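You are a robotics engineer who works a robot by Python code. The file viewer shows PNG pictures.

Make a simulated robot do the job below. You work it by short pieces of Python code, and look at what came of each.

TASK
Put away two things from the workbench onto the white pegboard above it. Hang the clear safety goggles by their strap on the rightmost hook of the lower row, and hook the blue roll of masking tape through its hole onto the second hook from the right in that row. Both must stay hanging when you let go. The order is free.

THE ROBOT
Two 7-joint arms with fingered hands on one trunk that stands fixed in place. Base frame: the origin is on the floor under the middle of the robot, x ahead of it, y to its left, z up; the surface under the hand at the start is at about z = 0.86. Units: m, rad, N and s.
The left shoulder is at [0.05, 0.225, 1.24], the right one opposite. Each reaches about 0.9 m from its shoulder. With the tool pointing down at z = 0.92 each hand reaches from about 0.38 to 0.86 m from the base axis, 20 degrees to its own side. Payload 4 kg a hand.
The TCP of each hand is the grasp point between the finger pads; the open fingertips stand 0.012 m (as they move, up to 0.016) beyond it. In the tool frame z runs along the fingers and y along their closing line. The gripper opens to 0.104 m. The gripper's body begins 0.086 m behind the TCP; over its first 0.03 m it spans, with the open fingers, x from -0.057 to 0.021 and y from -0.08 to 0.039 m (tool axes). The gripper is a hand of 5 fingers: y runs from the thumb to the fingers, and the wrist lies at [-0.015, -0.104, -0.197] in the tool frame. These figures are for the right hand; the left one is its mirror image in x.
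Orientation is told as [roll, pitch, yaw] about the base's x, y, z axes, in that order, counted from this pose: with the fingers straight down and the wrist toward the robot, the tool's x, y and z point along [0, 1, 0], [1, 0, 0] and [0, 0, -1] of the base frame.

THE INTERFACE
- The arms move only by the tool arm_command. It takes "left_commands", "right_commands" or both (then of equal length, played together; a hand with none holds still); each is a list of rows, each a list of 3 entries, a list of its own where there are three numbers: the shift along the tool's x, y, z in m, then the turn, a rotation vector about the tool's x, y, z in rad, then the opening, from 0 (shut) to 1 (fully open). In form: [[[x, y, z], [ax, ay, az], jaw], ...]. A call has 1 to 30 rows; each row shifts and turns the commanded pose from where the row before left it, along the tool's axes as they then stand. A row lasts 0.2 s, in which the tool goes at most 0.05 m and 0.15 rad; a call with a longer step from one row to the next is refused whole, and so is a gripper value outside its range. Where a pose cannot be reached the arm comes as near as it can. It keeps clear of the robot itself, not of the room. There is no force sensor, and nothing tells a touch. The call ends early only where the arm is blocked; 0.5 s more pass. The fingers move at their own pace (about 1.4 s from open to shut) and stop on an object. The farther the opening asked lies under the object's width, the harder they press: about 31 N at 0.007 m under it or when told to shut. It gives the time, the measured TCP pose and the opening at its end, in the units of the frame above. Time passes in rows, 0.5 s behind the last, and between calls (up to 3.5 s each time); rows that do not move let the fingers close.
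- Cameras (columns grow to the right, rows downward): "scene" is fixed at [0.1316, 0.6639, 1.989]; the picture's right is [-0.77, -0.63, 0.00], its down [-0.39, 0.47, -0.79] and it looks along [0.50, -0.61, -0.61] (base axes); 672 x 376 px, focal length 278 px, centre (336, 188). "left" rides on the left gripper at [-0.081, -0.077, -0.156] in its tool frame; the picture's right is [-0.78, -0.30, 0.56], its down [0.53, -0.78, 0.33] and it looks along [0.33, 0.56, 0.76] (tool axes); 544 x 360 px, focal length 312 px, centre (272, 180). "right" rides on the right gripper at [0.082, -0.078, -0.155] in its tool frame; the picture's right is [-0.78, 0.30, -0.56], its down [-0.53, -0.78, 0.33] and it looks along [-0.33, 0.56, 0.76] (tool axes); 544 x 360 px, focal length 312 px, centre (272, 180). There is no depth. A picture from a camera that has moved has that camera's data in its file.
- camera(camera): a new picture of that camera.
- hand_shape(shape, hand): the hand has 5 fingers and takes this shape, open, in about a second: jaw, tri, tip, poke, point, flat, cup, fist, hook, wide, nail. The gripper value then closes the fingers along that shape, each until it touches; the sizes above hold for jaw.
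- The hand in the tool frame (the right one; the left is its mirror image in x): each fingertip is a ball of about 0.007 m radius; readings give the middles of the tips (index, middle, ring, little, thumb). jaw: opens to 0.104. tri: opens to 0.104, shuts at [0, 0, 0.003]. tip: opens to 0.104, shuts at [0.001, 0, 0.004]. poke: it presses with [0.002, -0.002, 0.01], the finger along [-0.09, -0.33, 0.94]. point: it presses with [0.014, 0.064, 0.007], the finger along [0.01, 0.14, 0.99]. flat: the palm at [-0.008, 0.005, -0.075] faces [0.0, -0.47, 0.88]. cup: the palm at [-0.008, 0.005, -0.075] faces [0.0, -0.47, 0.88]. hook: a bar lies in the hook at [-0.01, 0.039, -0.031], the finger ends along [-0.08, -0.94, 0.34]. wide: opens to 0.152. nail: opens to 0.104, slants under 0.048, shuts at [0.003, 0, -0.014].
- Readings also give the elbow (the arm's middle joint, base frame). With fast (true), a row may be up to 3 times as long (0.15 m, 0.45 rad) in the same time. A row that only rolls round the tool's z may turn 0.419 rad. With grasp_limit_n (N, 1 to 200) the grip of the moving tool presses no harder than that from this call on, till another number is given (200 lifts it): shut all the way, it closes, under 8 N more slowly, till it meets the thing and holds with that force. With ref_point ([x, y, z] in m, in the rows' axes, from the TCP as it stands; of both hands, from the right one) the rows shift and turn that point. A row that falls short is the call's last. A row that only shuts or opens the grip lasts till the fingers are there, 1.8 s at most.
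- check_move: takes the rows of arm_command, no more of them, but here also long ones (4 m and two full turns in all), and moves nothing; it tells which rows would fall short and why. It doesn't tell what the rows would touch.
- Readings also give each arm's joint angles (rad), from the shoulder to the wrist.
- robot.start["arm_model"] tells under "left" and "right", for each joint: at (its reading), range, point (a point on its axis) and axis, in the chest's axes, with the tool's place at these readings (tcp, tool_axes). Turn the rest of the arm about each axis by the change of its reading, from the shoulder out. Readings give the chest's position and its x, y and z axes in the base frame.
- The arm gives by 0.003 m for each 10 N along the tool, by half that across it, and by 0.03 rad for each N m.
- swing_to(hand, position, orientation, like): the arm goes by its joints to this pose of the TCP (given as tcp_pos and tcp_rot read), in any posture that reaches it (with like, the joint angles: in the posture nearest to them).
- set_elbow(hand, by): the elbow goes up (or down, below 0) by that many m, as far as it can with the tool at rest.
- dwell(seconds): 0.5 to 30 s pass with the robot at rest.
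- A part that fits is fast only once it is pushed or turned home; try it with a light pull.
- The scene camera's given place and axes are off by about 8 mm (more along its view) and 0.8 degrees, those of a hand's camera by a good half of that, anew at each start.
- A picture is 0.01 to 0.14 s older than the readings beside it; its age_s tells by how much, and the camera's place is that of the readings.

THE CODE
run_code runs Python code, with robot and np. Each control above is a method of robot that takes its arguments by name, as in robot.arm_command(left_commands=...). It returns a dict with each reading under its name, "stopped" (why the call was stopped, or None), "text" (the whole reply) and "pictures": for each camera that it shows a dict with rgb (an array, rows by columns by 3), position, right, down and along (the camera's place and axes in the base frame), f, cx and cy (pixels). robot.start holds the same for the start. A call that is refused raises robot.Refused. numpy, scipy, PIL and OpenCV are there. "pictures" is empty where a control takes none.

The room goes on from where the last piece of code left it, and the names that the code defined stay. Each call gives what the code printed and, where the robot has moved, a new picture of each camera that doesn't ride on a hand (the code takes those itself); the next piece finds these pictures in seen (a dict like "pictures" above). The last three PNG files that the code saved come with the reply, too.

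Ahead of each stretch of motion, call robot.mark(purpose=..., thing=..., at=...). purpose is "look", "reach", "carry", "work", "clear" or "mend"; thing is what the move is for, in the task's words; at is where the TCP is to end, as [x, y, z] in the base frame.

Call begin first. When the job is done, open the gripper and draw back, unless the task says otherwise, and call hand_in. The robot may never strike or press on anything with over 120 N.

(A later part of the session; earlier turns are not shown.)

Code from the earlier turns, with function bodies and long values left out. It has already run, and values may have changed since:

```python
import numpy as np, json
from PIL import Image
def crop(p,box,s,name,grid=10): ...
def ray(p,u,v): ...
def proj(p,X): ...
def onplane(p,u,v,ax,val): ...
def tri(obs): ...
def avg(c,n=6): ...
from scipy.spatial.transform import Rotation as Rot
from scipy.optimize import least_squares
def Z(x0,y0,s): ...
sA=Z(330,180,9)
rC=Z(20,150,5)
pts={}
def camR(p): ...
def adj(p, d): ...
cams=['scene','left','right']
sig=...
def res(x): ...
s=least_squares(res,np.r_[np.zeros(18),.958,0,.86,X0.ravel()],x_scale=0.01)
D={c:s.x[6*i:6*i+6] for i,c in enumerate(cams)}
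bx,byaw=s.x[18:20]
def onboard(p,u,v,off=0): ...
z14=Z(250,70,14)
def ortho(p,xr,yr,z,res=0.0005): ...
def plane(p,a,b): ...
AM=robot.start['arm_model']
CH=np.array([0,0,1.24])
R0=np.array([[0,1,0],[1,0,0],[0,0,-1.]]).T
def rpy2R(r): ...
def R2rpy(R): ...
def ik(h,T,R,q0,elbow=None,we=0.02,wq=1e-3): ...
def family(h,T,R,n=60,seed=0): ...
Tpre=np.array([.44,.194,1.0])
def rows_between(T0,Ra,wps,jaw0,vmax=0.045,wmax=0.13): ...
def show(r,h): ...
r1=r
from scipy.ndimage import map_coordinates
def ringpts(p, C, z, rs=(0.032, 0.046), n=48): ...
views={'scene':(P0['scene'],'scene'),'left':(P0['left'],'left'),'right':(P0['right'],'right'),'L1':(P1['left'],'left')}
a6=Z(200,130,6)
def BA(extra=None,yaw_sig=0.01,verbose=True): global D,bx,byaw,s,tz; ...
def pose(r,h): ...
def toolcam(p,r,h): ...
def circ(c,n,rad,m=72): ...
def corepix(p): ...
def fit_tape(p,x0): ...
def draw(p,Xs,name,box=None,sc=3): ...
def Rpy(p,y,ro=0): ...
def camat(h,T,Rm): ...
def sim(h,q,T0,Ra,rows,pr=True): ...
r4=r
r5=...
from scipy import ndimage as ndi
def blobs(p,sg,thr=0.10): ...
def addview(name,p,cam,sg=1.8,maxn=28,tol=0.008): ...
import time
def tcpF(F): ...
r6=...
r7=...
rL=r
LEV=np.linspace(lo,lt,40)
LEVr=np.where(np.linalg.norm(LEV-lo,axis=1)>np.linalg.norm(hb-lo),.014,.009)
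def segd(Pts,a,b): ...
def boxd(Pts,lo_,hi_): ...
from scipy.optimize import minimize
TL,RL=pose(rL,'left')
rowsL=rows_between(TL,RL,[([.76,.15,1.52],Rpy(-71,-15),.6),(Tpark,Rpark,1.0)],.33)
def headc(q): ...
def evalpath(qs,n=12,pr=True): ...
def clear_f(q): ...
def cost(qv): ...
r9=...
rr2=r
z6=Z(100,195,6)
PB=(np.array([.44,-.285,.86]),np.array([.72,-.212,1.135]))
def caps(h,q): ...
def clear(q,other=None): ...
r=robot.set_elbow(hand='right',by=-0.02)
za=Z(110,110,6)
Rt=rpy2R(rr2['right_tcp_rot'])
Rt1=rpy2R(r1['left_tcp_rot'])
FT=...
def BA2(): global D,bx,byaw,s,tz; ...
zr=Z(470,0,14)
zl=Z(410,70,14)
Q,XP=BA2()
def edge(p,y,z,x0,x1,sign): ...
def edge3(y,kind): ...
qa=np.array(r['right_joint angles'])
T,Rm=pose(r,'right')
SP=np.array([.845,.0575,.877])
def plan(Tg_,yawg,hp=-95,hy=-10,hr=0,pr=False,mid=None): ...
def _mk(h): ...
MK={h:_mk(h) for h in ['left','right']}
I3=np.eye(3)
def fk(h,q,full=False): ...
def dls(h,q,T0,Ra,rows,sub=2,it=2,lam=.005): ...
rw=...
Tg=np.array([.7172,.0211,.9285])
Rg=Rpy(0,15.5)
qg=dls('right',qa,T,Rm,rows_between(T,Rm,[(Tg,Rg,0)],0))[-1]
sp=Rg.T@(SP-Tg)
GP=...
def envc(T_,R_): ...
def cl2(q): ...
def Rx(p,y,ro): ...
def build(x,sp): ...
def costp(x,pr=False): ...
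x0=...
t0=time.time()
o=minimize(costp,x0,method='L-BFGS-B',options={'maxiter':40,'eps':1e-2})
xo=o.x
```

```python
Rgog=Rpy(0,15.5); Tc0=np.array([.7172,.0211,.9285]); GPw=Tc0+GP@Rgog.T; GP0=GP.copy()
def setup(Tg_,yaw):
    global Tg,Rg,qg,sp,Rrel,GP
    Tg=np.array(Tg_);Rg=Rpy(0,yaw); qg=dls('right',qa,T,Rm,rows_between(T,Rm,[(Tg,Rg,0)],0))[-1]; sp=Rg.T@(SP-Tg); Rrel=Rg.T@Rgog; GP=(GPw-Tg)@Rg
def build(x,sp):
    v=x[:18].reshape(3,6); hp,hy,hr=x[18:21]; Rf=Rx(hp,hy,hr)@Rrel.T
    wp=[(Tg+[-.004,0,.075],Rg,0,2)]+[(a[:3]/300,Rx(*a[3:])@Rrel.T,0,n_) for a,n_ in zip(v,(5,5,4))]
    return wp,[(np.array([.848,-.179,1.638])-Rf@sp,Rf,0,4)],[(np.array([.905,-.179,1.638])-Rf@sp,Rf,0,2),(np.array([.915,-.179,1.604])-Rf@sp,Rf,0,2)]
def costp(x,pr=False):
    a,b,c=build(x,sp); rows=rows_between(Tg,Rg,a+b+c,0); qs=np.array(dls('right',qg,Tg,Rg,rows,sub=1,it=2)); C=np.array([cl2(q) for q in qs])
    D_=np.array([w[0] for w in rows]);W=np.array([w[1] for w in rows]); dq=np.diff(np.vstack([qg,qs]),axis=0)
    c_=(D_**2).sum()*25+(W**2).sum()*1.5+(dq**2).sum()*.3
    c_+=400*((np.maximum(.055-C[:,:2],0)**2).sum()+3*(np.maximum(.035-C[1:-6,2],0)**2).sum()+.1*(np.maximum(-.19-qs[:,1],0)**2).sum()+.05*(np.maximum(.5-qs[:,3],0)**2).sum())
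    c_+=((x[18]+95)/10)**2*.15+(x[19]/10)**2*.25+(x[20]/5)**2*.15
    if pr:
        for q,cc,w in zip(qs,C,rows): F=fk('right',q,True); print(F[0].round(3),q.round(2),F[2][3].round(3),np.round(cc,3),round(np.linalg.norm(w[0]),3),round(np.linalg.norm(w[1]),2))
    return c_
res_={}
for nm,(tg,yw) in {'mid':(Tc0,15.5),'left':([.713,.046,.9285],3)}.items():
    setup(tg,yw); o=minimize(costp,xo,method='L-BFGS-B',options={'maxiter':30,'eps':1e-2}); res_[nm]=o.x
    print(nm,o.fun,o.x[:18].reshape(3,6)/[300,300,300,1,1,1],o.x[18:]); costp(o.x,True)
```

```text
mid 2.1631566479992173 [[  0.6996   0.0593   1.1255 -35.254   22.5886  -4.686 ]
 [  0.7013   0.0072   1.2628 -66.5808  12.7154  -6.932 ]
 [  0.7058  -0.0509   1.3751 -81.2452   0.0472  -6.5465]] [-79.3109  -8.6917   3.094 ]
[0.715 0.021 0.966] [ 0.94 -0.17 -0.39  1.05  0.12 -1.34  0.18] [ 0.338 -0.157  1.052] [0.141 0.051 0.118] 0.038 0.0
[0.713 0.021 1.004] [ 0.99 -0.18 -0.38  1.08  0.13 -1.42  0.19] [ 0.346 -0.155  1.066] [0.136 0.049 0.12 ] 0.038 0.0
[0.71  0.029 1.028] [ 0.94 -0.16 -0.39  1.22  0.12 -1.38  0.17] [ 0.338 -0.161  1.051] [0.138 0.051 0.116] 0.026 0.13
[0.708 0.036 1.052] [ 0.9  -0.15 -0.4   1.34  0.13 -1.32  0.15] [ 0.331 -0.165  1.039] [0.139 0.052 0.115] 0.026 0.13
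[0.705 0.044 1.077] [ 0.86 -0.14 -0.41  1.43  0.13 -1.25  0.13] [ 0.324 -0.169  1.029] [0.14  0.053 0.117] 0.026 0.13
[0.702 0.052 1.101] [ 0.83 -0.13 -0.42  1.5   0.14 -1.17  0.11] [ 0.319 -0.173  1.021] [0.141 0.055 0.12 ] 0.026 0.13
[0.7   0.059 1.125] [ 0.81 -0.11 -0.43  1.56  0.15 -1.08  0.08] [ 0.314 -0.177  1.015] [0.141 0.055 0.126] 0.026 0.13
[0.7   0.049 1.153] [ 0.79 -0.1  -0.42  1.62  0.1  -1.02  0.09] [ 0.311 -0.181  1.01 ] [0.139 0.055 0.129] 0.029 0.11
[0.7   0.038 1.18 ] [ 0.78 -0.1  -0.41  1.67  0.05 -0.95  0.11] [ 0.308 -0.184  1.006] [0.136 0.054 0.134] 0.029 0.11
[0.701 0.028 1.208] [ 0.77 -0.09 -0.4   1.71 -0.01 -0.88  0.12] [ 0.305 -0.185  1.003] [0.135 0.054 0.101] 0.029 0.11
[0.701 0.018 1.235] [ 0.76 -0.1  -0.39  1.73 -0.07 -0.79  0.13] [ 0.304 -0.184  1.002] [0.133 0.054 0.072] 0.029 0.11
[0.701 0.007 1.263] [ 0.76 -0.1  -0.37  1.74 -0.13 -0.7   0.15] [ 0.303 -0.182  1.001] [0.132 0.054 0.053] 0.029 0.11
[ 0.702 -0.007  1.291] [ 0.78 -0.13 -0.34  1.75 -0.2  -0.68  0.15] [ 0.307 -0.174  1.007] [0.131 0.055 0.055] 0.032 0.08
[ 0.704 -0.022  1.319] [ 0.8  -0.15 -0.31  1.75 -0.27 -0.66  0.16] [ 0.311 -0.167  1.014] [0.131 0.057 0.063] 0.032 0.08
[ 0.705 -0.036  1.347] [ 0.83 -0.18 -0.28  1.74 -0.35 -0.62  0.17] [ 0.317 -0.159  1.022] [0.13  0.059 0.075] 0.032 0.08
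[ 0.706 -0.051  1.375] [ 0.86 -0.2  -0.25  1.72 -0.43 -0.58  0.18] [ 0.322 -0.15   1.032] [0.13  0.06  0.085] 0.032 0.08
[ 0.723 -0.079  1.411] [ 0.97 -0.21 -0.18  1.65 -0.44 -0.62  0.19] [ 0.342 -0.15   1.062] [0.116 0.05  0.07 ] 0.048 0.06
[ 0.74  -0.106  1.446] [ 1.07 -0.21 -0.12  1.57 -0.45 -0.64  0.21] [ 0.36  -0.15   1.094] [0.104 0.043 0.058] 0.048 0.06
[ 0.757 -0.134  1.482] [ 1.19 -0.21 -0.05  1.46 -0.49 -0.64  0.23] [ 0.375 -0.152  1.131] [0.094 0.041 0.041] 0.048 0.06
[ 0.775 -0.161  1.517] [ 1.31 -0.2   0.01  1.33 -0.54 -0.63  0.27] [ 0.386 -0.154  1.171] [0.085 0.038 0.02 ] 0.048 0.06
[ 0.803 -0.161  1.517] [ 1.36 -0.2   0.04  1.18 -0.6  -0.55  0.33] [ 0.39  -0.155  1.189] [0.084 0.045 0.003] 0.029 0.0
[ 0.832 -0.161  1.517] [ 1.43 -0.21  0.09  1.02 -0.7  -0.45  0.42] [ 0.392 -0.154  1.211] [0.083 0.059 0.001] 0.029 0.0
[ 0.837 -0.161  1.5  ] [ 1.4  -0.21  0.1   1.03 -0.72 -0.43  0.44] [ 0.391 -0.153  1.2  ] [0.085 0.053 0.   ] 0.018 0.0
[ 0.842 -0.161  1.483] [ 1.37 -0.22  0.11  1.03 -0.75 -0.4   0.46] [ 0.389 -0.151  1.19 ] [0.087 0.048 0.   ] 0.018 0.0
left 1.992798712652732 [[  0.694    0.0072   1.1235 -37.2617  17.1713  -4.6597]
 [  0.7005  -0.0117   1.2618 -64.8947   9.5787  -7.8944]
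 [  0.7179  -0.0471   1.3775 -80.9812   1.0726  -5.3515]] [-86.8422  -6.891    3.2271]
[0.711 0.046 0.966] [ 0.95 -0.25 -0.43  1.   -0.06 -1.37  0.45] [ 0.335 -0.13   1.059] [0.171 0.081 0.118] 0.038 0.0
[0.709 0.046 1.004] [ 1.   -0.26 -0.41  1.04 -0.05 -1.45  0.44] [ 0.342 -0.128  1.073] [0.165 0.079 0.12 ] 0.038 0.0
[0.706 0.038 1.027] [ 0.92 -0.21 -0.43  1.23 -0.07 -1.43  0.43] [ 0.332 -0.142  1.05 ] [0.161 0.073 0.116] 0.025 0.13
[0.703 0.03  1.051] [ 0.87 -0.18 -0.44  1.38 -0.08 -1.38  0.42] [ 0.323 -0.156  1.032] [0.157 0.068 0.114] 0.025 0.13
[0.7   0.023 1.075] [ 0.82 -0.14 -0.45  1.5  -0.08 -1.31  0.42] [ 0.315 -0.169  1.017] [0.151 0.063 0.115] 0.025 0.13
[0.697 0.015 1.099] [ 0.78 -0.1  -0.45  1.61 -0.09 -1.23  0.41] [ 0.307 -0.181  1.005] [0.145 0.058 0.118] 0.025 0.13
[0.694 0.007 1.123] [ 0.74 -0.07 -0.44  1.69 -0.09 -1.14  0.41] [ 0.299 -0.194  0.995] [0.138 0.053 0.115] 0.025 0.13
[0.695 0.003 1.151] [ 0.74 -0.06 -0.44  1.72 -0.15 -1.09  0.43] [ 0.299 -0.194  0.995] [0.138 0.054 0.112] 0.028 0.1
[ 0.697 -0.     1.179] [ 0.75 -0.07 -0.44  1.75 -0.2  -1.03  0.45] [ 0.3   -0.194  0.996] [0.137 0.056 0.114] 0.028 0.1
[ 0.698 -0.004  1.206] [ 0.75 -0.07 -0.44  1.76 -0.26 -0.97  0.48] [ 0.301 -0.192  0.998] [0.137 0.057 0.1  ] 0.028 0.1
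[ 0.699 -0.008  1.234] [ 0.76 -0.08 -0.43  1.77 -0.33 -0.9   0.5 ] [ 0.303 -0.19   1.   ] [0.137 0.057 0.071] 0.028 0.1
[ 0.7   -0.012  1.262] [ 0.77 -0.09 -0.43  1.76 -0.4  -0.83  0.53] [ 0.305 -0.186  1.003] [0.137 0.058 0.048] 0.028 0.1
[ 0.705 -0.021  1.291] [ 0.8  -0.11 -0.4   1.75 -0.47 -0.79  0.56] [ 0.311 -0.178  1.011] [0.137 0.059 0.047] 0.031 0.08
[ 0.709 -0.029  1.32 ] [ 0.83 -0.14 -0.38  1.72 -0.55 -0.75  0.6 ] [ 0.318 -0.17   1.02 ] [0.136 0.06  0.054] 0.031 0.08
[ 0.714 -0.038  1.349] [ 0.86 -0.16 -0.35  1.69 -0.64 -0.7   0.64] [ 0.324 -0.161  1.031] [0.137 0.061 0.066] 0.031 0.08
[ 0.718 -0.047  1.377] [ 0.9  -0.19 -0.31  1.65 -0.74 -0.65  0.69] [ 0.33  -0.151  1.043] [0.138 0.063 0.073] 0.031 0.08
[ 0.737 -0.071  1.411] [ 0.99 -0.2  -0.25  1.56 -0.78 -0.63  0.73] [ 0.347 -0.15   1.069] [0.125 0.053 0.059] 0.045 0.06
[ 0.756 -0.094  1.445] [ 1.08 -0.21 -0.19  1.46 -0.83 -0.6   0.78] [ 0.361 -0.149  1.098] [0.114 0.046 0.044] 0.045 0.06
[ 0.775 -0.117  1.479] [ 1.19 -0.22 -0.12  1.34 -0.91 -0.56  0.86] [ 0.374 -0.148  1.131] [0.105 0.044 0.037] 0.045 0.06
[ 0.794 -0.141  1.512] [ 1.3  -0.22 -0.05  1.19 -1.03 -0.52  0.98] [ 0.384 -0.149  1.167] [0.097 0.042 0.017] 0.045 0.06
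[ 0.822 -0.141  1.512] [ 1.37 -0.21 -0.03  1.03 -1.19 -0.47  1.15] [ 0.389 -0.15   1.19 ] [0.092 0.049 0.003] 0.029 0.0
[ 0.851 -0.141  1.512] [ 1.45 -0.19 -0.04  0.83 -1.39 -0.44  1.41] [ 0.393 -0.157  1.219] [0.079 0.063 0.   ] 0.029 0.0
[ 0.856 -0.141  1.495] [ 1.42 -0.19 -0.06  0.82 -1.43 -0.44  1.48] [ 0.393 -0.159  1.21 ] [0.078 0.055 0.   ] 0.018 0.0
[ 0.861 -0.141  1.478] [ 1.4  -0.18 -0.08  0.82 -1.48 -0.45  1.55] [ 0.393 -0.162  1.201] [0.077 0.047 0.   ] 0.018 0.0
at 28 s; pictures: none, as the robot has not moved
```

```python
setup(Tc0,15.5)
robot.mark(purpose="reach",thing="clear safety goggles",at=list(map(float,Tg)))
rows=rows_between(T,Rm,[([.711,.019,.992],Rg,.7,1),([.7165,.021,.957],Rg,.62,1),(Tg+[0,0,.009],Rg,.62,1),(Tg,Rg,.62,1)],1)
r=robot.arm_command(right_commands=rows); show(r,'right'); print(clear(np.array(r['right_joint angles'])))
PR3=avg('right',6); rr3=r; R3=adj(PR3,D['right'])
crop(PR3,(110,70,400,330),4,'a.png',20)
for y in (.05,.04):
  for z in (.926,.930,.934,.938):
    print(y,z,'rear',[round(float(edge(c,y,z,.72,.745,-1)),4) for c in [Q['L4'],Q['R2'],R3]],'front',[round(float(edge(c,y,z,.686,.703,1)),4) for c in [Q['L4'],Q['R2'],R3]])
Image.fromarray(np.hstack([ortho(c,(.67,.87),(-.07,.13),.932) for c in [Q['R2'],R3]])).save('b.png')
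```

```text
None 28.9 pos [0.7177, 0.0206, 0.928] rot [-0.006, 0.001, 0.268] w 0.0642
 q [0.995, -0.03, -0.723, 0.998, 0.36, -1.213, 0.375] elbow [0.3483, -0.199, 1.065]
 tips [[0.009, 0.0398, 0.0038], [-0.0088, 0.0385, 0.0042], [-0.0256, -0.0085, -0.055], [-0.037, -0.0092, -0.0621], [-0.0002, -0.0397, 0.003]]
[0.11  0.016 9.   ]
right noise 1.7069290546905822
0.05 0.926 rear [0.7424, 0.7356, 0.7382] front [0.6982, 0.6956, 0.697]
0.05 0.93 rear [0.7372, 0.7336, 0.7356] front [0.6938, 0.6942, 0.6952]
0.05 0.934 rear [0.7322, 0.7316, 0.7328] front [0.6892, 0.6928, 0.6934]
0.05 0.938 rear [0.7272, 0.7298, 0.73] front [0.6868, 0.6916, 0.6918]
0.04 0.926 rear [0.7436, 0.7366, 0.7392] front [0.699, 0.6956, 0.6968]
0.04 0.93 rear [0.7388, 0.7348, 0.7366] front [0.6944, 0.6942, 0.6952]
0.04 0.934 rear [0.7338, 0.733, 0.734] front [0.69, 0.6928, 0.6934]
0.04 0.938 rear [0.729, 0.7312, 0.7314] front [0.6868, 0.6916, 0.6918]
at 29 s; pictures: scene, a.png, b.png
```

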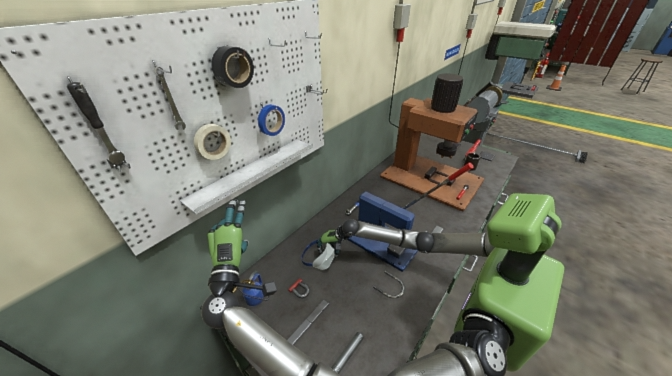

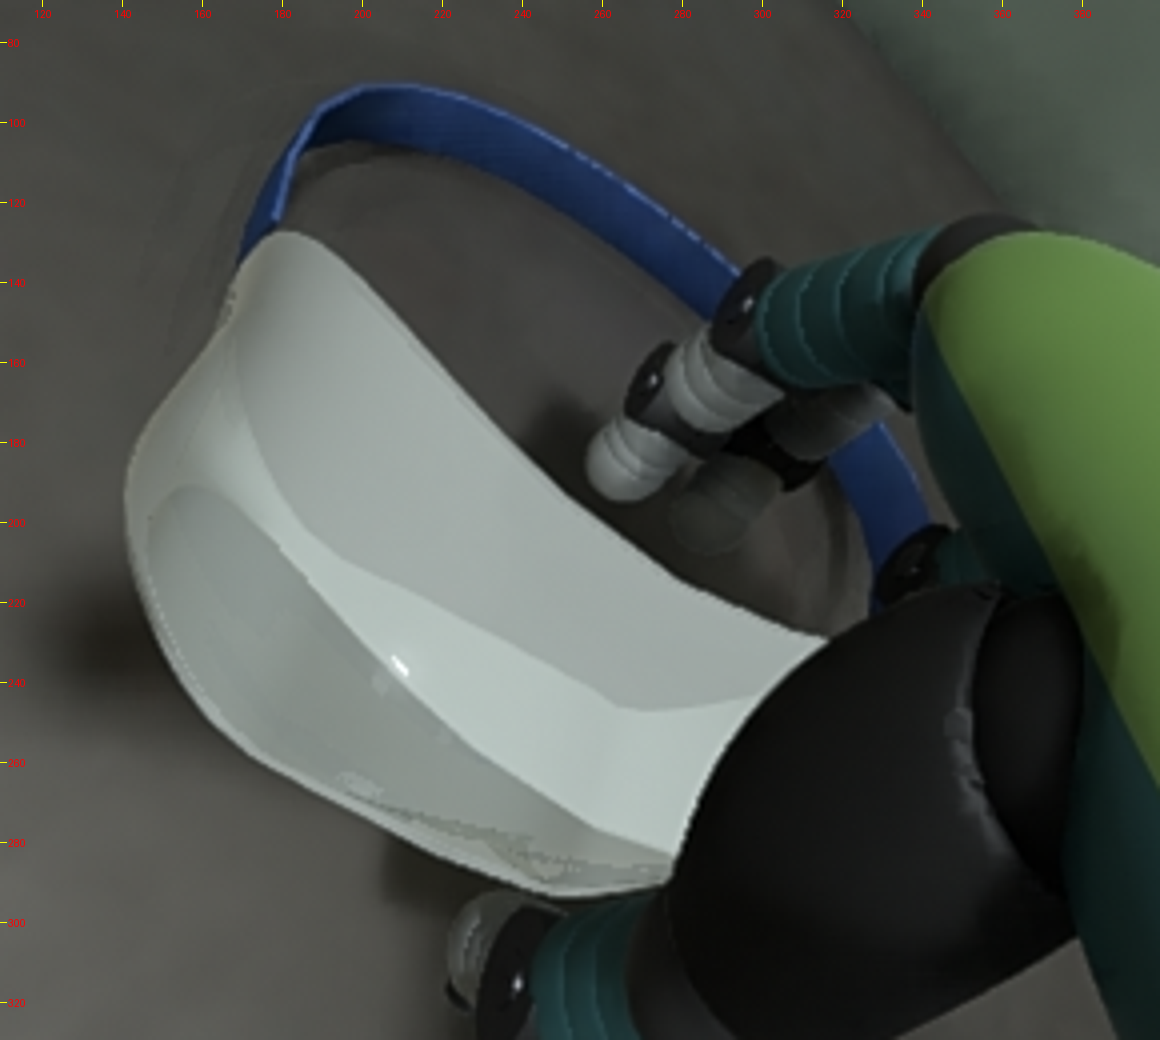

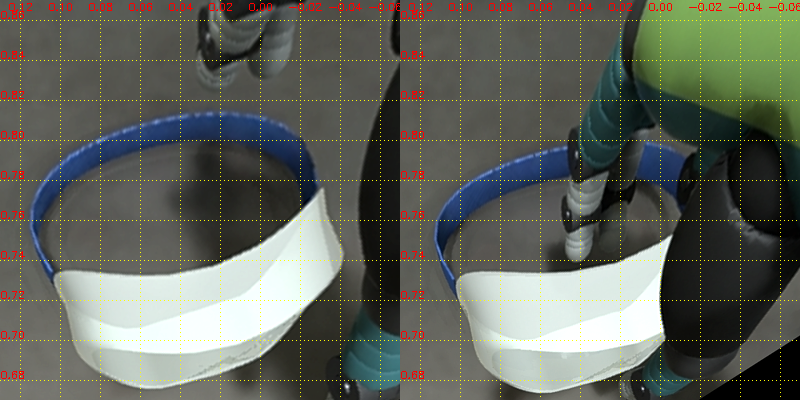

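```python
robot.mark(purpose="reach",thing="clear safety goggles",at=list(map(float,Tg)))
r=robot.arm_command(right_commands=[[[0,0,0],[0,0,0],0.0]],grasp_limit_n=12); show(r,'right'); print(clear(np.array(r['right_joint angles'])))
PR4=avg('right',6); rr4=r
a=crop(PR3,(110,70,400,330),2,'a.png',20); b=crop(PR4,(110,70,400,330),2,'a.png',20)
Image.fromarray(np.hstack([np.array(a),np.array(b)])).save('a.png')
S11=avg('scene',2); crop(S11,(290,180,500,290),6,'b.png')
```

```text
None 30.4 pos [0.7173, 0.0209, 0.9278] rot [-0.006, 0.001, 0.268] w 0.0387
 q [0.995, -0.03, -0.723, 0.998, 0.358, -1.213, 0.375] elbow [0.3483, -0.199, 1.065]
 tips [[0.0091, 0.0266, 0.0045], [-0.0082, 0.0245, 0.0038], [-0.0249, -0.0079, -0.0567], [-0.0363, -0.008, -0.0628], [0.0002, -0.0289, 0.0032]]
[0.11  0.016 9.   ]
right noise 3.2346527116756842
scene noise 0.400634023556231
at 30 s; pictures: scene, a.png, b.png
```

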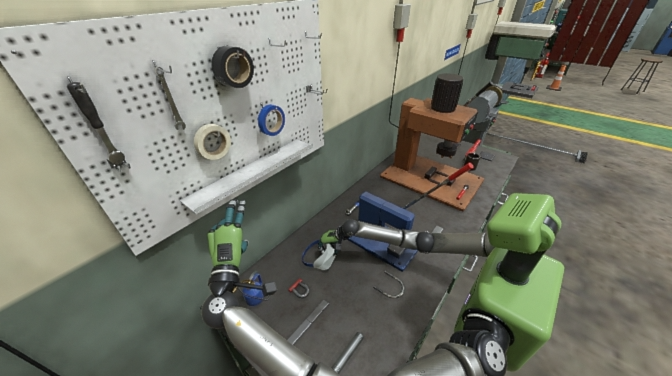

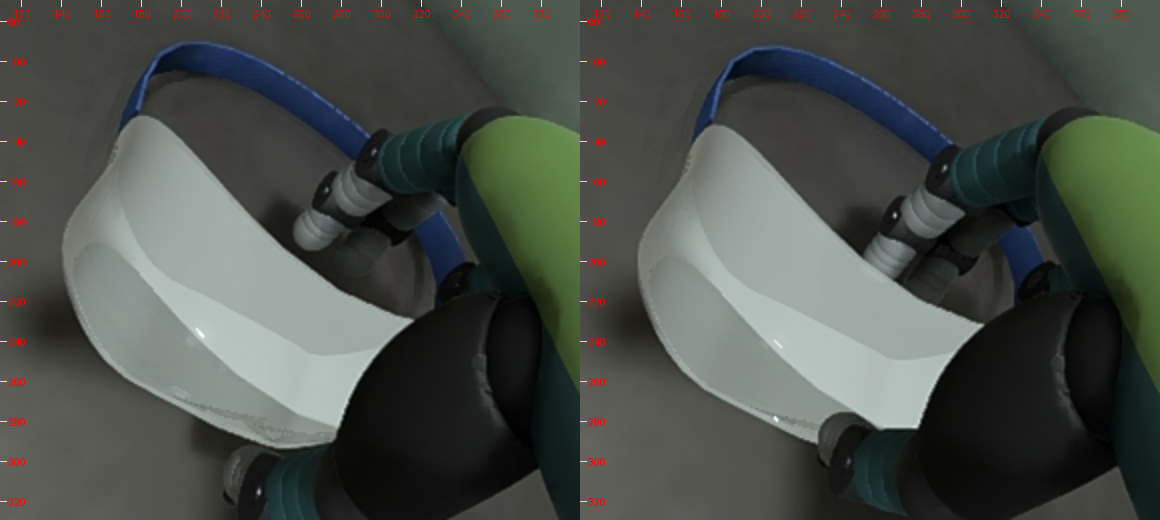

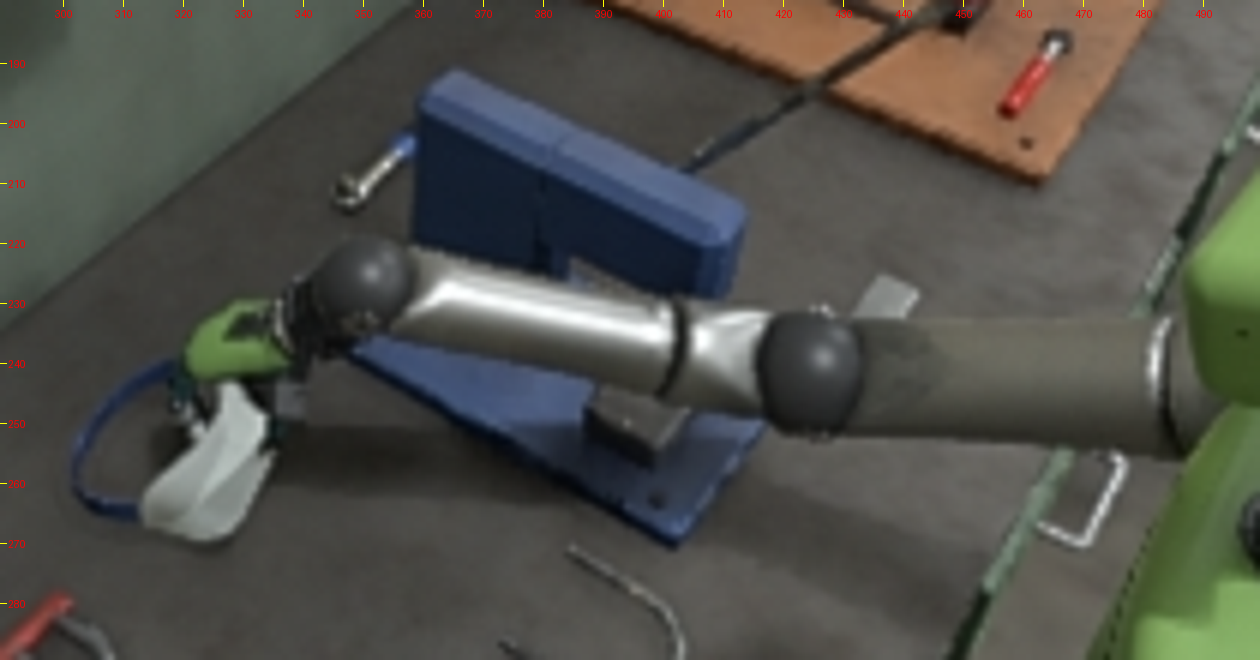

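```python
def dls2(q,T0,Ra,rows,ey=-.2,it=2,lam=.005):
    q=np.array(q,float);T_=np.array(T0,float);R_=Ra.copy();out=[]
    for d,rv,j in rows:
        T_=T_+R_@np.array(d);R_=R_@Rot.from_rotvec(rv).as_matrix()
        for k in range(it+1):
            t,rr,Ps,As=fk('right',q,True); E=R_@rr.T
            e=np.r_[T_-t,.3*.5*np.array([E[2,1]-E[1,2],E[0,2]-E[2,0],E[1,0]-E[0,1]])]
            J=np.vstack([np.cross(As,t-Ps).T,.3*As.T]); Jp=J.T@np.linalg.inv(J@J.T+lam**2*np.eye(6)); dq=Jp@e
            g=np.zeros(7); g[:3]=np.cross(As[:3],Ps[3]-Ps[:3])[:,1]; v=Ps[3,1]+g@dq-ey
            if v>0 and k<it:
                gn=g-Jp@(J@g); dq=dq-np.clip(gn*v/(g@gn+1e-5),-.25,.25)
            q=q+dq
        out.append(q)
    return out
Tg,Rg=pose(r,'right'); qg=np.array(r['right_joint angles']); Rrel=np.eye(3); sp=Rg.T@(SP-Tg); GP=GP0.copy()
PB=(np.array([.44,-.285,.86]),np.array([.72,-.214,1.135]))
def cl2(q):
    T_,Rt_,Ps,_=fk('right',q,True)
    c1=min((segd(LEV,Ps[1],Ps[3])-LEVr).min()-.046,(segd(LEV,Ps[3],Ps[5])-LEVr).min()-.037)
    c2=min(boxd(np.linspace(Ps[3],Ps[5],24),*PB).min()-.037,boxd(Ps[3][None],*PB)[0]-.046)
    return c1,c2,envc(T_,Rt_)
def build(x,sp):
    v=x[:18].reshape(3,6); hp,hy,hr=x[18:21]; Rf=Rx(hp,hy,hr)
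    wp=[(Tg+[-.006,.004,.03],Rg,0,1)]+[(a[:3]/300,Rx(*a[3:]),0,n_) for a,n_ in zip(v,(6,6,5))]
    return wp,[(np.array([.848,-.179,1.638])-Rf@sp,Rf,0,3)],[(np.array([.905,-.179,1.638])-Rf@sp,Rf,0,2),(np.array([.915,-.179,1.604])-Rf@sp,Rf,0,2)]
def costp(x,pr=False,ey=-.203):
    a,b,c=build(x,sp); rows=rows_between(Tg,Rg,a+b+c,0); qs=np.array(dls2(qg,Tg,Rg,rows,ey)); C=np.array([cl2(q) for q in qs])
    D_=np.array([w[0] for w in rows]);W=np.array([w[1] for w in rows]); dq=np.diff(np.vstack([qg,qs]),axis=0)
    c_=(D_**2).sum()*20+(W**2).sum()*1.5+(dq**2).sum()*.3
    c_+=600*((np.maximum(.045-C[:,:2],0)**2).sum()+3*(np.maximum(.03-C[1:-5,2],0)**2).sum()+.05*(np.maximum(.35-qs[:,3],0)**2).sum())
    c_+=((x[18]+95)/10)**2*.15+(x[19]/10)**2*.25+(x[20]/5)**2*.15
    if pr:
        for q,cc,w in zip(qs,C,rows): F=fk('right',q,True); print(F[0].round(3),q.round(2),F[2][3].round(3),F[2][5].round(2),np.round(cc,3),round(np.linalg.norm(w[0]),3),round(np.linalg.norm(w[1]),2))
    return c_
best=None
for x0 in [res_['mid'],np.r_[.69*300,.06*300,1.13*300,-25,15,0, .70*300,.02*300,1.36*300,-45,5,0, .76*300,-.06*300,1.52*300,-70,-10,0, -80,-15,3]]:
    o=minimize(costp,x0,method='L-BFGS-B',options={'maxiter':35,'eps':1e-2}); print(o.fun,o.x[:18].reshape(3,6)/[300,300,300,1,1,1],o.x[18:])
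    if best is None or o.fun<best.fun: best=o
costp(best.x,True)
```

```text
4.018187262157578 [[  0.6617   0.1342   1.0901 -47.6371  19.8477  -1.5766]
 [  0.6868   0.033    1.2445 -78.5961  11.4006  -0.9007]
 [  0.6674  -0.0439   1.3449 -90.7228  -6.8146  -0.7986]] [-76.3131 -13.1712   4.8087]
6.724534738911854 [[  0.6402   0.1033   1.0583 -53.8387  12.252    4.4092]
 [  0.7013   0.023    1.4088 -44.798    7.5291  -4.8423]
 [  0.7432  -0.0193   1.5117 -76.3771  -2.7207   5.1649]] [-85.2969 -26.6713  10.3567]
[0.711 0.025 0.958] [ 1.02 -0.03 -0.72  1.06  0.37 -1.29  0.39] [ 0.356 -0.203  1.07 ] [ 0.61 -0.02  1.16] [0.111 0.022 0.122] 0.031 0.0
[0.703 0.043 0.98 ] [ 0.96  0.   -0.74  1.22  0.3  -1.25  0.46] [ 0.346 -0.212  1.052] [ 0.58 -0.01  1.16] [0.118 0.026 0.123] 0.03 0.14
[0.695 0.061 1.002] [ 0.92  0.02 -0.76  1.35  0.21 -1.19  0.52] [ 0.337 -0.217  1.039] [0.55 0.   1.16] [0.128 0.035 0.127] 0.03 0.14
[0.687 0.08  1.024] [ 0.88  0.02 -0.79  1.45  0.11 -1.13  0.58] [ 0.328 -0.218  1.027] [0.52 0.01 1.16] [0.14  0.045 0.134] 0.03 0.14
[0.678 0.098 1.046] [ 0.84  0.02 -0.81  1.52 -0.01 -1.06  0.63] [ 0.32  -0.217  1.017] [0.5  0.02 1.16] [0.154 0.057 0.143] 0.03 0.14
[0.67  0.116 1.068] [ 0.81  0.   -0.83  1.57 -0.15 -0.97  0.69] [ 0.312 -0.212  1.007] [0.48 0.03 1.15] [0.168 0.07  0.156] 0.03 0.14
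[0.662 0.134 1.09 ] [ 0.77 -0.02 -0.85  1.6  -0.3  -0.88  0.76] [ 0.303 -0.204  0.999] [0.46 0.04 1.15] [0.185 0.083 0.171] 0.03 0.14
[0.666 0.117 1.116] [ 0.76  0.   -0.82  1.64 -0.37 -0.85  0.78] [ 0.302 -0.212  0.996] [0.46 0.03 1.15] [0.179 0.08  0.172] 0.031 0.09
[0.67  0.1   1.142] [ 0.75  0.02 -0.8   1.67 -0.45 -0.81  0.82] [ 0.3   -0.218  0.994] [0.46 0.02 1.16] [0.174 0.076 0.171] 0.031 0.09
[0.674 0.084 1.167] [ 0.75  0.03 -0.77  1.69 -0.53 -0.76  0.85] [ 0.299 -0.223  0.993] [0.46 0.01 1.16] [0.169 0.073 0.142] 0.031 0.09
[0.678 0.067 1.193] [ 0.74  0.04 -0.73  1.71 -0.62 -0.71  0.9 ] [ 0.297 -0.225  0.992] [ 0.47 -0.    1.17] [0.164 0.069 0.115] 0.031 0.09
[0.683 0.05  1.219] [ 0.74  0.04 -0.69  1.71 -0.71 -0.65  0.95] [ 0.297 -0.225  0.991] [ 0.47 -0.02  1.18] [0.159 0.066 0.095] 0.031 0.09
[0.687 0.033 1.245] [ 0.73  0.03 -0.64  1.71 -0.82 -0.59  1.01] [ 0.296 -0.223  0.99 ] [ 0.48 -0.03  1.18] [0.154 0.062 0.087] 0.031 0.09
[0.683 0.018 1.265] [ 0.73  0.02 -0.62  1.73 -0.88 -0.62  1.  ] [ 0.297 -0.219  0.991] [ 0.48 -0.03  1.19] [0.153 0.064 0.095] 0.026 0.08
[0.679 0.002 1.285] [ 0.74  0.01 -0.6   1.75 -0.94 -0.65  0.99] [ 0.299 -0.216  0.993] [ 0.47 -0.03  1.2 ] [0.152 0.065 0.106] 0.026 0.08
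[ 0.675 -0.013  1.305] [ 0.75 -0.   -0.58  1.76 -1.01 -0.67  0.99] [ 0.302 -0.213  0.996] [ 0.47 -0.03  1.22] [0.15  0.065 0.118] 0.026 0.08
[ 0.671 -0.028  1.325] [ 0.77 -0.01 -0.57  1.77 -1.07 -0.7   0.99] [ 0.305 -0.21   1.   ] [ 0.47 -0.03  1.23] [0.147 0.064 0.121] 0.026 0.08
[ 0.667 -0.044  1.345] [ 0.79 -0.02 -0.55  1.77 -1.13 -0.72  0.99] [ 0.31  -0.208  1.005] [ 0.47 -0.04  1.24] [0.144 0.062 0.124] 0.026 0.08
[ 0.702 -0.08   1.404] [ 0.97 -0.04 -0.45  1.68 -0.88 -0.78  0.8 ] [ 0.348 -0.203  1.056] [ 0.5  -0.06  1.31] [0.107 0.035 0.084] 0.077 0.1
[ 0.737 -0.116  1.462] [ 1.17 -0.04 -0.37  1.52 -0.72 -0.84  0.7 ] [ 0.379 -0.204  1.119] [ 0.53 -0.08  1.39] [0.073 0.016 0.054] 0.077 0.1
[ 0.772 -0.152  1.521] [ 1.38 -0.04 -0.3   1.28 -0.61 -0.87  0.65] [ 0.397 -0.204  1.194] [ 0.56 -0.11  1.47] [0.041 0.028 0.019] 0.077 0.1
[ 0.8   -0.152  1.521] [ 1.43 -0.05 -0.31  1.14 -0.66 -0.8   0.73] [ 0.399 -0.203  1.212] [ 0.59 -0.11  1.47] [0.037 0.042 0.003] 0.029 0.0
[ 0.829 -0.152  1.521] [ 1.5  -0.04 -0.34  0.97 -0.71 -0.72  0.85] [ 0.4   -0.203  1.234] [ 0.62 -0.11  1.47] [0.033 0.062 0.001] 0.029 0.0
[ 0.834 -0.152  1.504] [ 1.47 -0.04 -0.34  0.98 -0.73 -0.71  0.88] [ 0.4   -0.204  1.223] [ 0.62 -0.11  1.45] [0.034 0.051 0.   ] 0.018 0.0
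[ 0.839 -0.152  1.487] [ 1.44 -0.04 -0.34  0.98 -0.76 -0.7   0.91] [ 0.399 -0.205  1.212] [ 0.63 -0.11  1.43] [0.035 0.042 0.   ] 0.018 0.0
at 30 s; pictures: none, as the robot has not moved
```

```python
Rr=Q['right'];S=Q['scene'];R1c=Q['R1']
for nm,ob in {'LU':[(R1c,*z6(612,908)),(Rr,*rC(697,508)),(S,*sA(695,360))],'LL':[(R1c,*z6(507,875)),(Rr,*rC(650,540))],'top-near-left':[(Rr,*rC(722,537)),(S,*sA(712,340))],'front-up-left':[(Rr,*rC(702,555)),(S,*sA(722,362))],'front-up-right':[(Rr,*rC(778,586)),(S,*sA(758,325))]}.items(): print(nm,tri(ob))
hb=tri([(S,380+345/5,60+593/5),(Rr,*rC(965,815))])[0]
o_,n_=plane(S,sA(670,258),sA(1000,35)); o2,d=ray(Rr,*rC(885,465)); lo=o2+((o_-o2)@n_)/(d@n_)*d; print('lever',lo,hb)
# chamfered head as point cloud
from scipy.spatial import cKDTree, ConvexHull
c=.013; x0_,y1_,y0_,z0_,z1_=.439,-.2145,-.278,1.03,1.135
V_=[]
for x_,sx in((x0_,1),(.72,-1)):
  for y_,sy in((y0_,1),(y1_,-1)):
    for z_,sz in((z0_,1),(z1_,-1)):
        V_+=[(x_,y_+sy*c,z_+sz*c),(x_+sx*c,y_,z_+sz*c),(x_+sx*c,y_+sy*c,z_)]
V_=np.array(V_); hl=ConvexHull(V_); PC=[]
for sidx in hl.simplices:
    A_,B_,C_=V_[sidx]; n1=int(max(np.linalg.norm(B_-A_),np.linalg.norm(C_-A_))/.004)+2
    for u in np.linspace(0,1,n1):
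        for v in np.linspace(0,1-u,max(2,int(n1*(1-u)))): PC.append(A_+u*(B_-A_)+v*(C_-A_))
KT=cKDTree(np.array(PC))
def cl2(q):
    T_,Rt_,Ps,_=fk('right',q,True)
    c1=min((segd(LEV,Ps[1],Ps[3])-LEVr).min()-.045,(segd(LEV,Ps[3],Ps[5])-LEVr).min()-.036)
    d=KT.query(np.linspace(Ps[3],Ps[3]+.6*(Ps[5]-Ps[3]),20))[0]
    return c1,min(d.min()-.036,d[0]-.045),envc(T_,Rt_)
def build(x,sp):
    v=x[:18].reshape(3,6); hp,hy,hr=x[18:21]; Rf=Rx(hp,hy,hr)
    wp=[(Tg+[-.006,.004,.03],Rg,0,1)]+[(a[:3]/300,Rx(*a[3:]),0,n_) for a,n_ in zip(v,(6,5,4))]
    return wp,[(np.array([.848,-.179,1.638])-Rf@sp,Rf,0,5)],[(np.array([.905,-.179,1.638])-Rf@sp,Rf,0,2),(np.array([.915,-.179,1.604])-Rf@sp,Rf,0,2)]
def costp(x,pr=False,ey=-.203):
    a,b,c=build(x,sp); rows=rows_between(Tg,Rg,a+b+c,0); qs=np.array(dls2(qg,Tg,Rg,rows,ey)); C=np.array([cl2(q) for q in qs])
    D_=np.array([w[0] for w in rows]);W=np.array([w[1] for w in rows]); dq=np.diff(np.vstack([qg,qs]),axis=0)
    c_=(D_**2).sum()*30+(W**2).sum()*1.5+(dq**2).sum()*.3
    c_+=2000*((np.maximum(np.array([.035,.028])-C[:,:2],0)**2).sum()+(np.maximum(.03-C[1:-5,2],0)**2).sum()+.05*(np.maximum(.35-qs[:,3],0)**2).sum())
    c_+=((x[18]+95)/10)**2*.2+(x[19]/10)**2*.25+(x[20]/5)**2*.15
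    if pr:
        for q,cc,w in zip(qs,C,rows): F=fk('right',q,True); print(F[0].round(3),q.round(2),F[2][3].round(3),F[2][5].round(2),np.round(cc,3),round(np.linalg.norm(w[0]),3),round(np.linalg.norm(w[1]),2))
    return c_
o=minimize(costp,best.x,method='L-BFGS-B',options={'maxiter':40,'eps':2e-2}); print(o.fun,o.x[:18].reshape(3,6)/[300,300,300,1,1,1],o.x[18:]); xo=o.x
costp(xo,True)
```

```text
LU (array([ 0.4554, -0.2158,  1.1224]), [array([0.8, 0.5]), array([-0.3, -0.1]), array([-0.1,  0.2])])
LL (array([ 0.4535, -0.2178,  1.0448]), [array([-0.1,  0. ]), array([ 0.1, -0. ])])
top-near-left (array([ 0.4511, -0.2305,  1.1269]), [array([ 0.5, -1.3]), array([0.6, 0.3])])
front-up-left (array([ 0.443 , -0.2282,  1.1186]), [array([ 0.5, -1.3]), array([0.6, 0.3])])
front-up-right (array([ 0.4435, -0.2638,  1.1184]), [array([ 0.1, -0.4]), array([0.2, 0.1])])
lever [ 0.5249 -0.2936  1.0805] [ 0.3509 -0.2867  1.3564]
1.9347697244623836 [[  0.6886   0.079    1.098  -45.103   29.2298  -5.8828]
 [  0.6821   0.0217   1.2382 -73.6331  15.4195  -7.4821]
 [  0.6712  -0.0648   1.3446 -83.2943  -6.2084 -13.4601]] [-86.8879  -6.3113   2.2551]
[0.711 0.025 0.958] [ 1.02 -0.03 -0.72  1.06  0.37 -1.29  0.39] [ 0.356 -0.203  1.07 ] [ 0.61 -0.02  1.16] [0.112 0.03  0.122] 0.031 0.0
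[0.708 0.034 0.981] [ 0.97  0.02 -0.72  1.21  0.35 -1.23  0.39] [ 0.347 -0.218  1.055] [ 0.59 -0.02  1.16] [0.111 0.027 0.119] 0.025 0.14
[0.704 0.043 1.005] [ 0.93  0.05 -0.72  1.33  0.33 -1.16  0.39] [ 0.34  -0.231  1.043] [ 0.57 -0.03  1.17] [0.11  0.027 0.119] 0.025 0.14
[0.7   0.052 1.028] [ 0.9   0.08 -0.73  1.43  0.3  -1.07  0.38] [ 0.333 -0.241  1.033] [ 0.55 -0.03  1.17] [0.111 0.028 0.122] 0.025 0.14
[0.696 0.061 1.051] [ 0.87  0.11 -0.73  1.51  0.28 -0.97  0.36] [ 0.326 -0.25   1.025] [ 0.53 -0.04  1.17] [0.112 0.029 0.129] 0.025 0.14
[0.692 0.07  1.075] [ 0.84  0.13 -0.73  1.56  0.27 -0.85  0.34] [ 0.32  -0.257  1.019] [ 0.52 -0.04  1.17] [0.114 0.03  0.137] 0.025 0.14
[0.689 0.079 1.098] [ 0.82  0.14 -0.73  1.59  0.25 -0.72  0.32] [ 0.315 -0.262  1.014] [ 0.52 -0.05  1.16] [0.115 0.031 0.149] 0.025 0.14
[0.687 0.068 1.126] [ 0.79  0.14 -0.68  1.65  0.14 -0.69  0.35] [ 0.308 -0.26   1.005] [ 0.5  -0.05  1.17] [0.119 0.037 0.154] 0.03 0.11
[0.686 0.056 1.154] [ 0.76  0.12 -0.64  1.7   0.03 -0.66  0.37] [ 0.301 -0.255  0.997] [ 0.49 -0.06  1.18] [0.124 0.044 0.153] 0.03 0.11
[0.685 0.045 1.182] [ 0.73  0.09 -0.59  1.74 -0.08 -0.62  0.39] [ 0.295 -0.246  0.99 ] [ 0.49 -0.06  1.18] [0.13  0.05  0.124] 0.03 0.11
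[0.683 0.033 1.21 ] [ 0.7   0.06 -0.55  1.76 -0.19 -0.57  0.4 ] [ 0.29  -0.235  0.984] [ 0.48 -0.06  1.19] [0.135 0.057 0.099] 0.03 0.11
[0.682 0.022 1.238] [ 0.68  0.02 -0.5   1.77 -0.3  -0.51  0.41] [ 0.285 -0.221  0.98 ] [ 0.48 -0.06  1.2 ] [0.14  0.064 0.088] 0.03 0.11
[0.679 0.    1.265] [ 0.7  -0.   -0.47  1.81 -0.37 -0.56  0.39] [ 0.288 -0.215  0.983] [ 0.47 -0.07  1.22] [0.138 0.066 0.09 ] 0.034 0.1
[ 0.677 -0.022  1.291] [ 0.72 -0.02 -0.44  1.84 -0.44 -0.61  0.36] [ 0.294 -0.21   0.988] [ 0.47 -0.07  1.23] [0.135 0.066 0.098] 0.034 0.1
[ 0.674 -0.043  1.318] [ 0.74 -0.03 -0.42  1.86 -0.52 -0.64  0.33] [ 0.3   -0.206  0.995] [ 0.46 -0.08  1.25] [0.13  0.065 0.109] 0.034 0.1
[ 0.671 -0.065  1.345] [ 0.78 -0.04 -0.4   1.87 -0.59 -0.67  0.31] [ 0.308 -0.203  1.004] [ 0.46 -0.08  1.27] [0.125 0.064 0.112] 0.034 0.1
[ 0.695 -0.086  1.377] [ 0.87 -0.04 -0.34  1.78 -0.55 -0.64  0.34] [ 0.329 -0.204  1.028] [ 0.49 -0.1   1.3 ] [0.104 0.045 0.089] 0.046 0.06
[ 0.719 -0.107  1.41 ] [ 0.96 -0.04 -0.28  1.68 -0.53 -0.61  0.37] [ 0.347 -0.204  1.055] [ 0.51 -0.11  1.33] [0.086 0.032 0.07 ] 0.046 0.06
[ 0.743 -0.127  1.443] [ 1.05 -0.05 -0.23  1.57 -0.53 -0.57  0.41] [ 0.363 -0.203  1.084] [ 0.54 -0.13  1.36] [0.072 0.023 0.05 ] 0.046 0.06
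[ 0.767 -0.148  1.475] [ 1.16 -0.05 -0.18  1.43 -0.54 -0.52  0.46] [ 0.378 -0.203  1.117] [ 0.56 -0.14  1.38] [0.06  0.021 0.039] 0.046 0.06
[ 0.791 -0.169  1.508] [ 1.27 -0.06 -0.13  1.28 -0.59 -0.46  0.55] [ 0.389 -0.203  1.154] [ 0.59 -0.16  1.41] [0.051 0.019 0.016] 0.046 0.06
[ 0.819 -0.169  1.508] [ 1.33 -0.06 -0.13  1.12 -0.71 -0.38  0.69] [ 0.394 -0.203  1.174] [ 0.62 -0.16  1.41] [0.048 0.028 0.003] 0.029 0.0
[ 0.848 -0.169  1.508] [ 1.4  -0.06 -0.13  0.94 -0.92 -0.31  0.93] [ 0.398 -0.203  1.2  ] [ 0.65 -0.16  1.41] [0.041 0.043 0.001] 0.029 0.0
[ 0.853 -0.169  1.491] [ 1.37 -0.06 -0.13  0.94 -1.01 -0.29  1.01] [ 0.396 -0.203  1.19 ] [ 0.65 -0.16  1.4 ] [0.045 0.037 0.   ] 0.018 0.0
[ 0.858 -0.169  1.474] [ 1.35 -0.06 -0.13  0.94 -1.1  -0.28  1.11] [ 0.395 -0.203  1.181] [ 0.66 -0.16  1.38] [0.047 0.032 0.   ] 0.018 0.0
at 30 s; pictures: none, as the robot has not moved
```

```python
T,Rm=pose(r,'right')
V1=np.array([.675,.085,1.095]); RV1=Rx(-45,21,-3)
rowsA=rows_between(T,Rm,[(T+[-.002,.001,.012],Rm,0,1),(T+[-.008,.005,.035],Rm,0,1),(V1,RV1,0,6)],0)
qs=dls2(r['right_joint angles'],T,Rm,rowsA,-.2)
for q in qs: print(q.round(2),fk('right',q,True)[2][3],np.round(cl2(q),3))
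robot.mark(purpose="carry",thing="clear safety goggles",at=[.858,-.169,1.474])
r=robot.arm_command(right_commands=rowsA[:4]); show(r,'right'); print(cl2(np.array(r['right_joint angles'])))
PR5=avg('right',4); rr5=r
a=crop(PR4,(110,50,400,330),2,'a.png',20); b=crop(PR5,(110,50,400,330),2,'a.png',20)
Image.fromarray(np.hstack([np.array(a),np.array(b)])).save('a.png')
```

```text
[ 1.   -0.03 -0.72  1.02  0.36 -1.24  0.38] [ 0.3529 -0.2023  1.065 ] [0.115 0.03  0.118]
[ 1.02 -0.03 -0.71  1.07  0.37 -1.3   0.39] [ 0.3558 -0.2028  1.0699] [0.112 0.03  0.124]
[ 0.97  0.01 -0.73  1.23  0.31 -1.26  0.43] [ 0.3469 -0.2159  1.0539] [0.114 0.031 0.123]
[ 0.92  0.04 -0.74  1.36  0.25 -1.21  0.47] [ 0.3386 -0.2258  1.041 ] [0.118 0.034 0.124]
[ 0.89  0.06 -0.75  1.46  0.19 -1.14  0.5 ] [ 0.3306 -0.2332  1.03  ] [0.124 0.039 0.129]
[ 0.85  0.08 -0.76  1.55  0.11 -1.06  0.53] [ 0.3228 -0.2381  1.0202] [0.131 0.045 0.135]
[ 0.82  0.08 -0.77  1.61  0.02 -0.97  0.57] [ 0.3151 -0.2406  1.0111] [0.139 0.053 0.144]
[ 0.78  0.08 -0.77  1.65 -0.08 -0.87  0.6 ] [ 0.3074 -0.2404  1.0024] [0.148 0.061 0.156]
None 31.7 pos [0.6968, 0.0471, 1.0079] rot [0.002, -0.27, 0.312] w 0.0367
 q [0.918, 0.033, -0.728, 1.367, 0.241, -1.208, 0.473] elbow [0.3375, -0.224, 1.0353]
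 tips [[0.009, 0.0254, 0.0045], [-0.0084, 0.0241, 0.0045], [-0.0255, -0.0049, -0.0649], [-0.0373, -0.0061, -0.0705], [0.0002, -0.0289, 0.0032]]
(np.float64(0.1208536890074135), np.float64(0.036984119623037555), np.float64(0.12477704003741863))
right noise 2.363855608873548
at 32 s; pictures: scene, a.png
```

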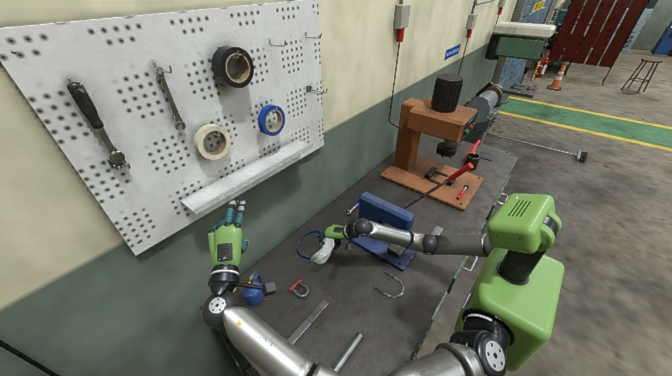

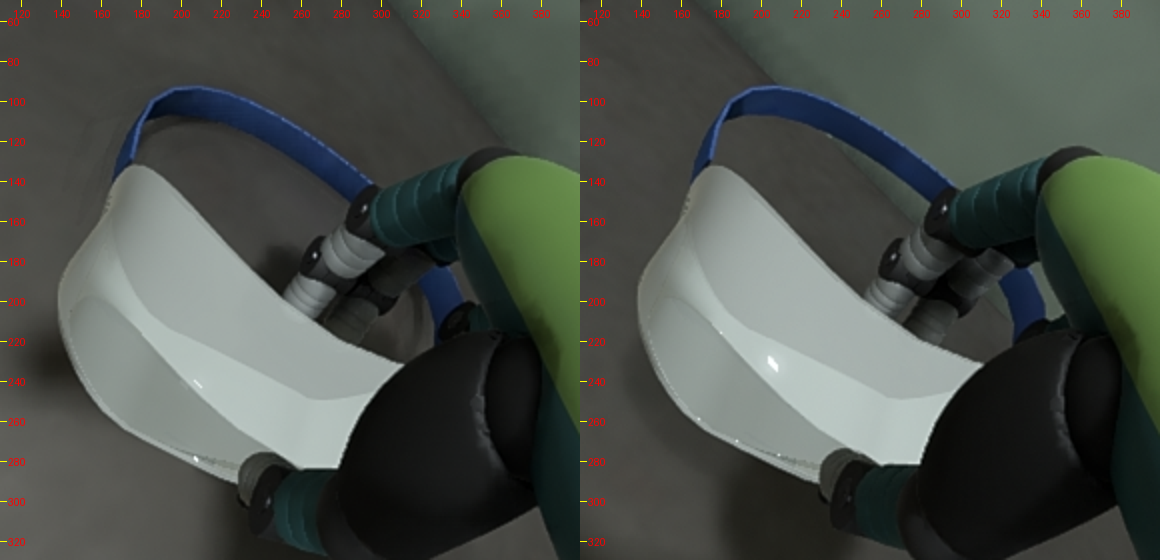

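```python
T,Rm=pose(r,'right'); qn=np.array(r['right_joint angles'])
V2=np.array([.680,.022,1.238]);RV2=Rx(-73,14,-7); V3=np.array([.671,-.065,1.345]);RV3=Rx(-83,-6,-12)
Rf=Rx(-87,-7,2)
wA=[(V1,RV1,0,4),(V2,RV2,0,5),(V3,RV3,0,4)]
wB=[(np.array([.848,-.179,1.638])-Rf@sp,Rf,0,6),(np.array([.905,-.179,1.638])-Rf@sp,Rf,0,2),(np.array([.915,-.179,1.604])-Rf@sp,Rf,0,2)]
rows=rows_between(T,Rm,wA+wB,0); qs=dls2(qn,T,Rm,rows,-.2); C=np.array([cl2(q) for q in qs])
for q,c,w in zip(qs,C,rows): print(q.round(2),fk('right',q,True)[2][3],c.round(3),round(np.linalg.norm(w[0]),3),round(np.linalg.norm(w[1]),3))
ck=robot.check_move(right_commands=rows); print(ck['text'])
if C[:13].min()>.03 and 'every row is in reach' in ck['text']:
    r=robot.arm_command(right_commands=rows[:13]); show(r,'right'); print(cl2(np.array(r['right_joint angles'])))
    PR6=avg('right',5); rr6=r; PL6=avg('left',4)
    Image.fromarray(PR6['rgb']).resize((1088,720),Image.BICUBIC).save('a.png')
    Image.fromarray(PL6['rgb']).resize((1088,720),Image.BICUBIC).save('b.png')
```

```text
[ 0.88  0.06 -0.74  1.47  0.17 -1.14  0.5 ] [ 0.3288 -0.2312  1.0276] [0.126 0.042 0.129] 0.024 0.131
[ 0.84  0.07 -0.75  1.55  0.1  -1.06  0.53] [ 0.3212 -0.2361  1.0182] [0.133 0.048 0.136] 0.024 0.131
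[ 0.81  0.08 -0.76  1.61  0.01 -0.97  0.56] [ 0.3138 -0.2387  1.0095] [0.141 0.054 0.145] 0.024 0.131
[ 0.78  0.08 -0.76  1.65 -0.08 -0.87  0.59] [ 0.3063 -0.2387  1.0012] [0.149 0.062 0.156] 0.024 0.131
[ 0.77  0.1  -0.74  1.7  -0.15 -0.83  0.6 ] [ 0.3042 -0.2449  0.9994] [0.145 0.06  0.16 ] 0.031 0.1
[ 0.76  0.11 -0.72  1.74 -0.22 -0.79  0.62] [ 0.3025 -0.2495  0.998 ] [0.141 0.058 0.159] 0.031 0.1
[ 0.76  0.12 -0.69  1.76 -0.29 -0.73  0.64] [ 0.3012 -0.2525  0.997 ] [0.136 0.056 0.129] 0.031 0.1
[ 0.75  0.12 -0.66  1.78 -0.36 -0.67  0.65] [ 0.3004 -0.2535  0.9963] [0.131 0.053 0.102] 0.031 0.1
[ 0.75  0.11 -0.62  1.78 -0.44 -0.6   0.68] [ 0.3001 -0.2521  0.9959] [0.127 0.051 0.089] 0.031 0.1
[ 0.77  0.11 -0.6   1.82 -0.49 -0.66  0.65] [ 0.3048 -0.2519  1.0007] [0.121 0.049 0.09 ] 0.035 0.096
[ 0.79  0.11 -0.58  1.85 -0.54 -0.71  0.62] [ 0.3106 -0.2519  1.0071] [0.115 0.047 0.098] 0.035 0.096
[ 0.82  0.11 -0.56  1.86 -0.59 -0.75  0.59] [ 0.3175 -0.2523  1.015 ] [0.107 0.043 0.109] 0.035 0.096
[ 0.86  0.11 -0.54  1.87 -0.64 -0.79  0.56] [ 0.3249 -0.2532  1.0243] [0.099 0.038 0.112] 0.035 0.096
[ 0.92  0.11 -0.5   1.8  -0.62 -0.76  0.59] [ 0.3387 -0.2535  1.0432] [0.079 0.023 0.093] 0.038 0.043
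[ 0.99  0.1  -0.46  1.72 -0.6  -0.72  0.61] [ 0.3515 -0.2528  1.0633] [0.062 0.013 0.078] 0.038 0.043
[ 1.06  0.1  -0.42  1.63 -0.59 -0.68  0.64] [ 0.3633 -0.251   1.0849] [0.047 0.009 0.062] 0.038 0.043
[ 1.13  0.09 -0.38  1.52 -0.59 -0.64  0.68] [ 0.374  -0.2481  1.1082] [0.036 0.01  0.042] 0.038 0.043
[ 1.21  0.07 -0.34  1.41 -0.61 -0.59  0.72] [ 0.3835 -0.2438  1.1335] [0.027 0.012 0.037] 0.038 0.043
[ 1.29  0.05 -0.29  1.28 -0.64 -0.53  0.77] [ 0.3914 -0.2381  1.1615] [0.022 0.017 0.016] 0.038 0.043
[ 1.34  0.01 -0.25  1.12 -0.75 -0.44  0.85] [ 0.3952 -0.2246  1.1787] [0.03  0.026 0.003] 0.029 0.0
[ 1.4  -0.04 -0.17  0.94 -0.95 -0.33  0.99] [ 0.398  -0.2075  1.2011] [0.037 0.043 0.001] 0.029 0.0
[ 1.37 -0.05 -0.15  0.94 -1.04 -0.31  1.04] [ 0.3965 -0.2037  1.191 ] [0.044 0.037 0.   ] 0.018 0.0
[ 1.35 -0.06 -0.12  0.93 -1.14 -0.28  1.12] [ 0.3948 -0.2     1.1817] [0.05  0.033 0.   ] 0.018 0.0
every row is in reach
right fingertips at the last pose, as now bent (base frame): [[0.867, -0.162, 1.5], [0.865, -0.178, 1.498], [0.793, -0.186, 1.472], [0.787, -0.197, 1.471], [0.862, -0.168, 1.445]]
None 34.9 pos [0.6727, -0.0663, 1.3447] rot [-1.032, -1.326, 0.942] w 0.037
 q [0.935, 0.225, -0.665, 1.864, -0.648, -0.869, 0.721] elbow [0.334, -0.2918, 1.0485]
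 tips [[0.009, 0.0254, 0.0045], [-0.0084, 0.0241, 0.0045], [-0.0255, -0.0049, -0.0649], [-0.0373, -0.0061, -0.0705], [0.0002, -0.0289, 0.0032]]
(np.float64(0.07344798723076834), np.float64(0.022303330172288804), np.float64(0.10957944241126368))
right noise 4.393721952258103
left noise 6.715715622058503
at 35 s; pictures: scene, a.png, b.png
```

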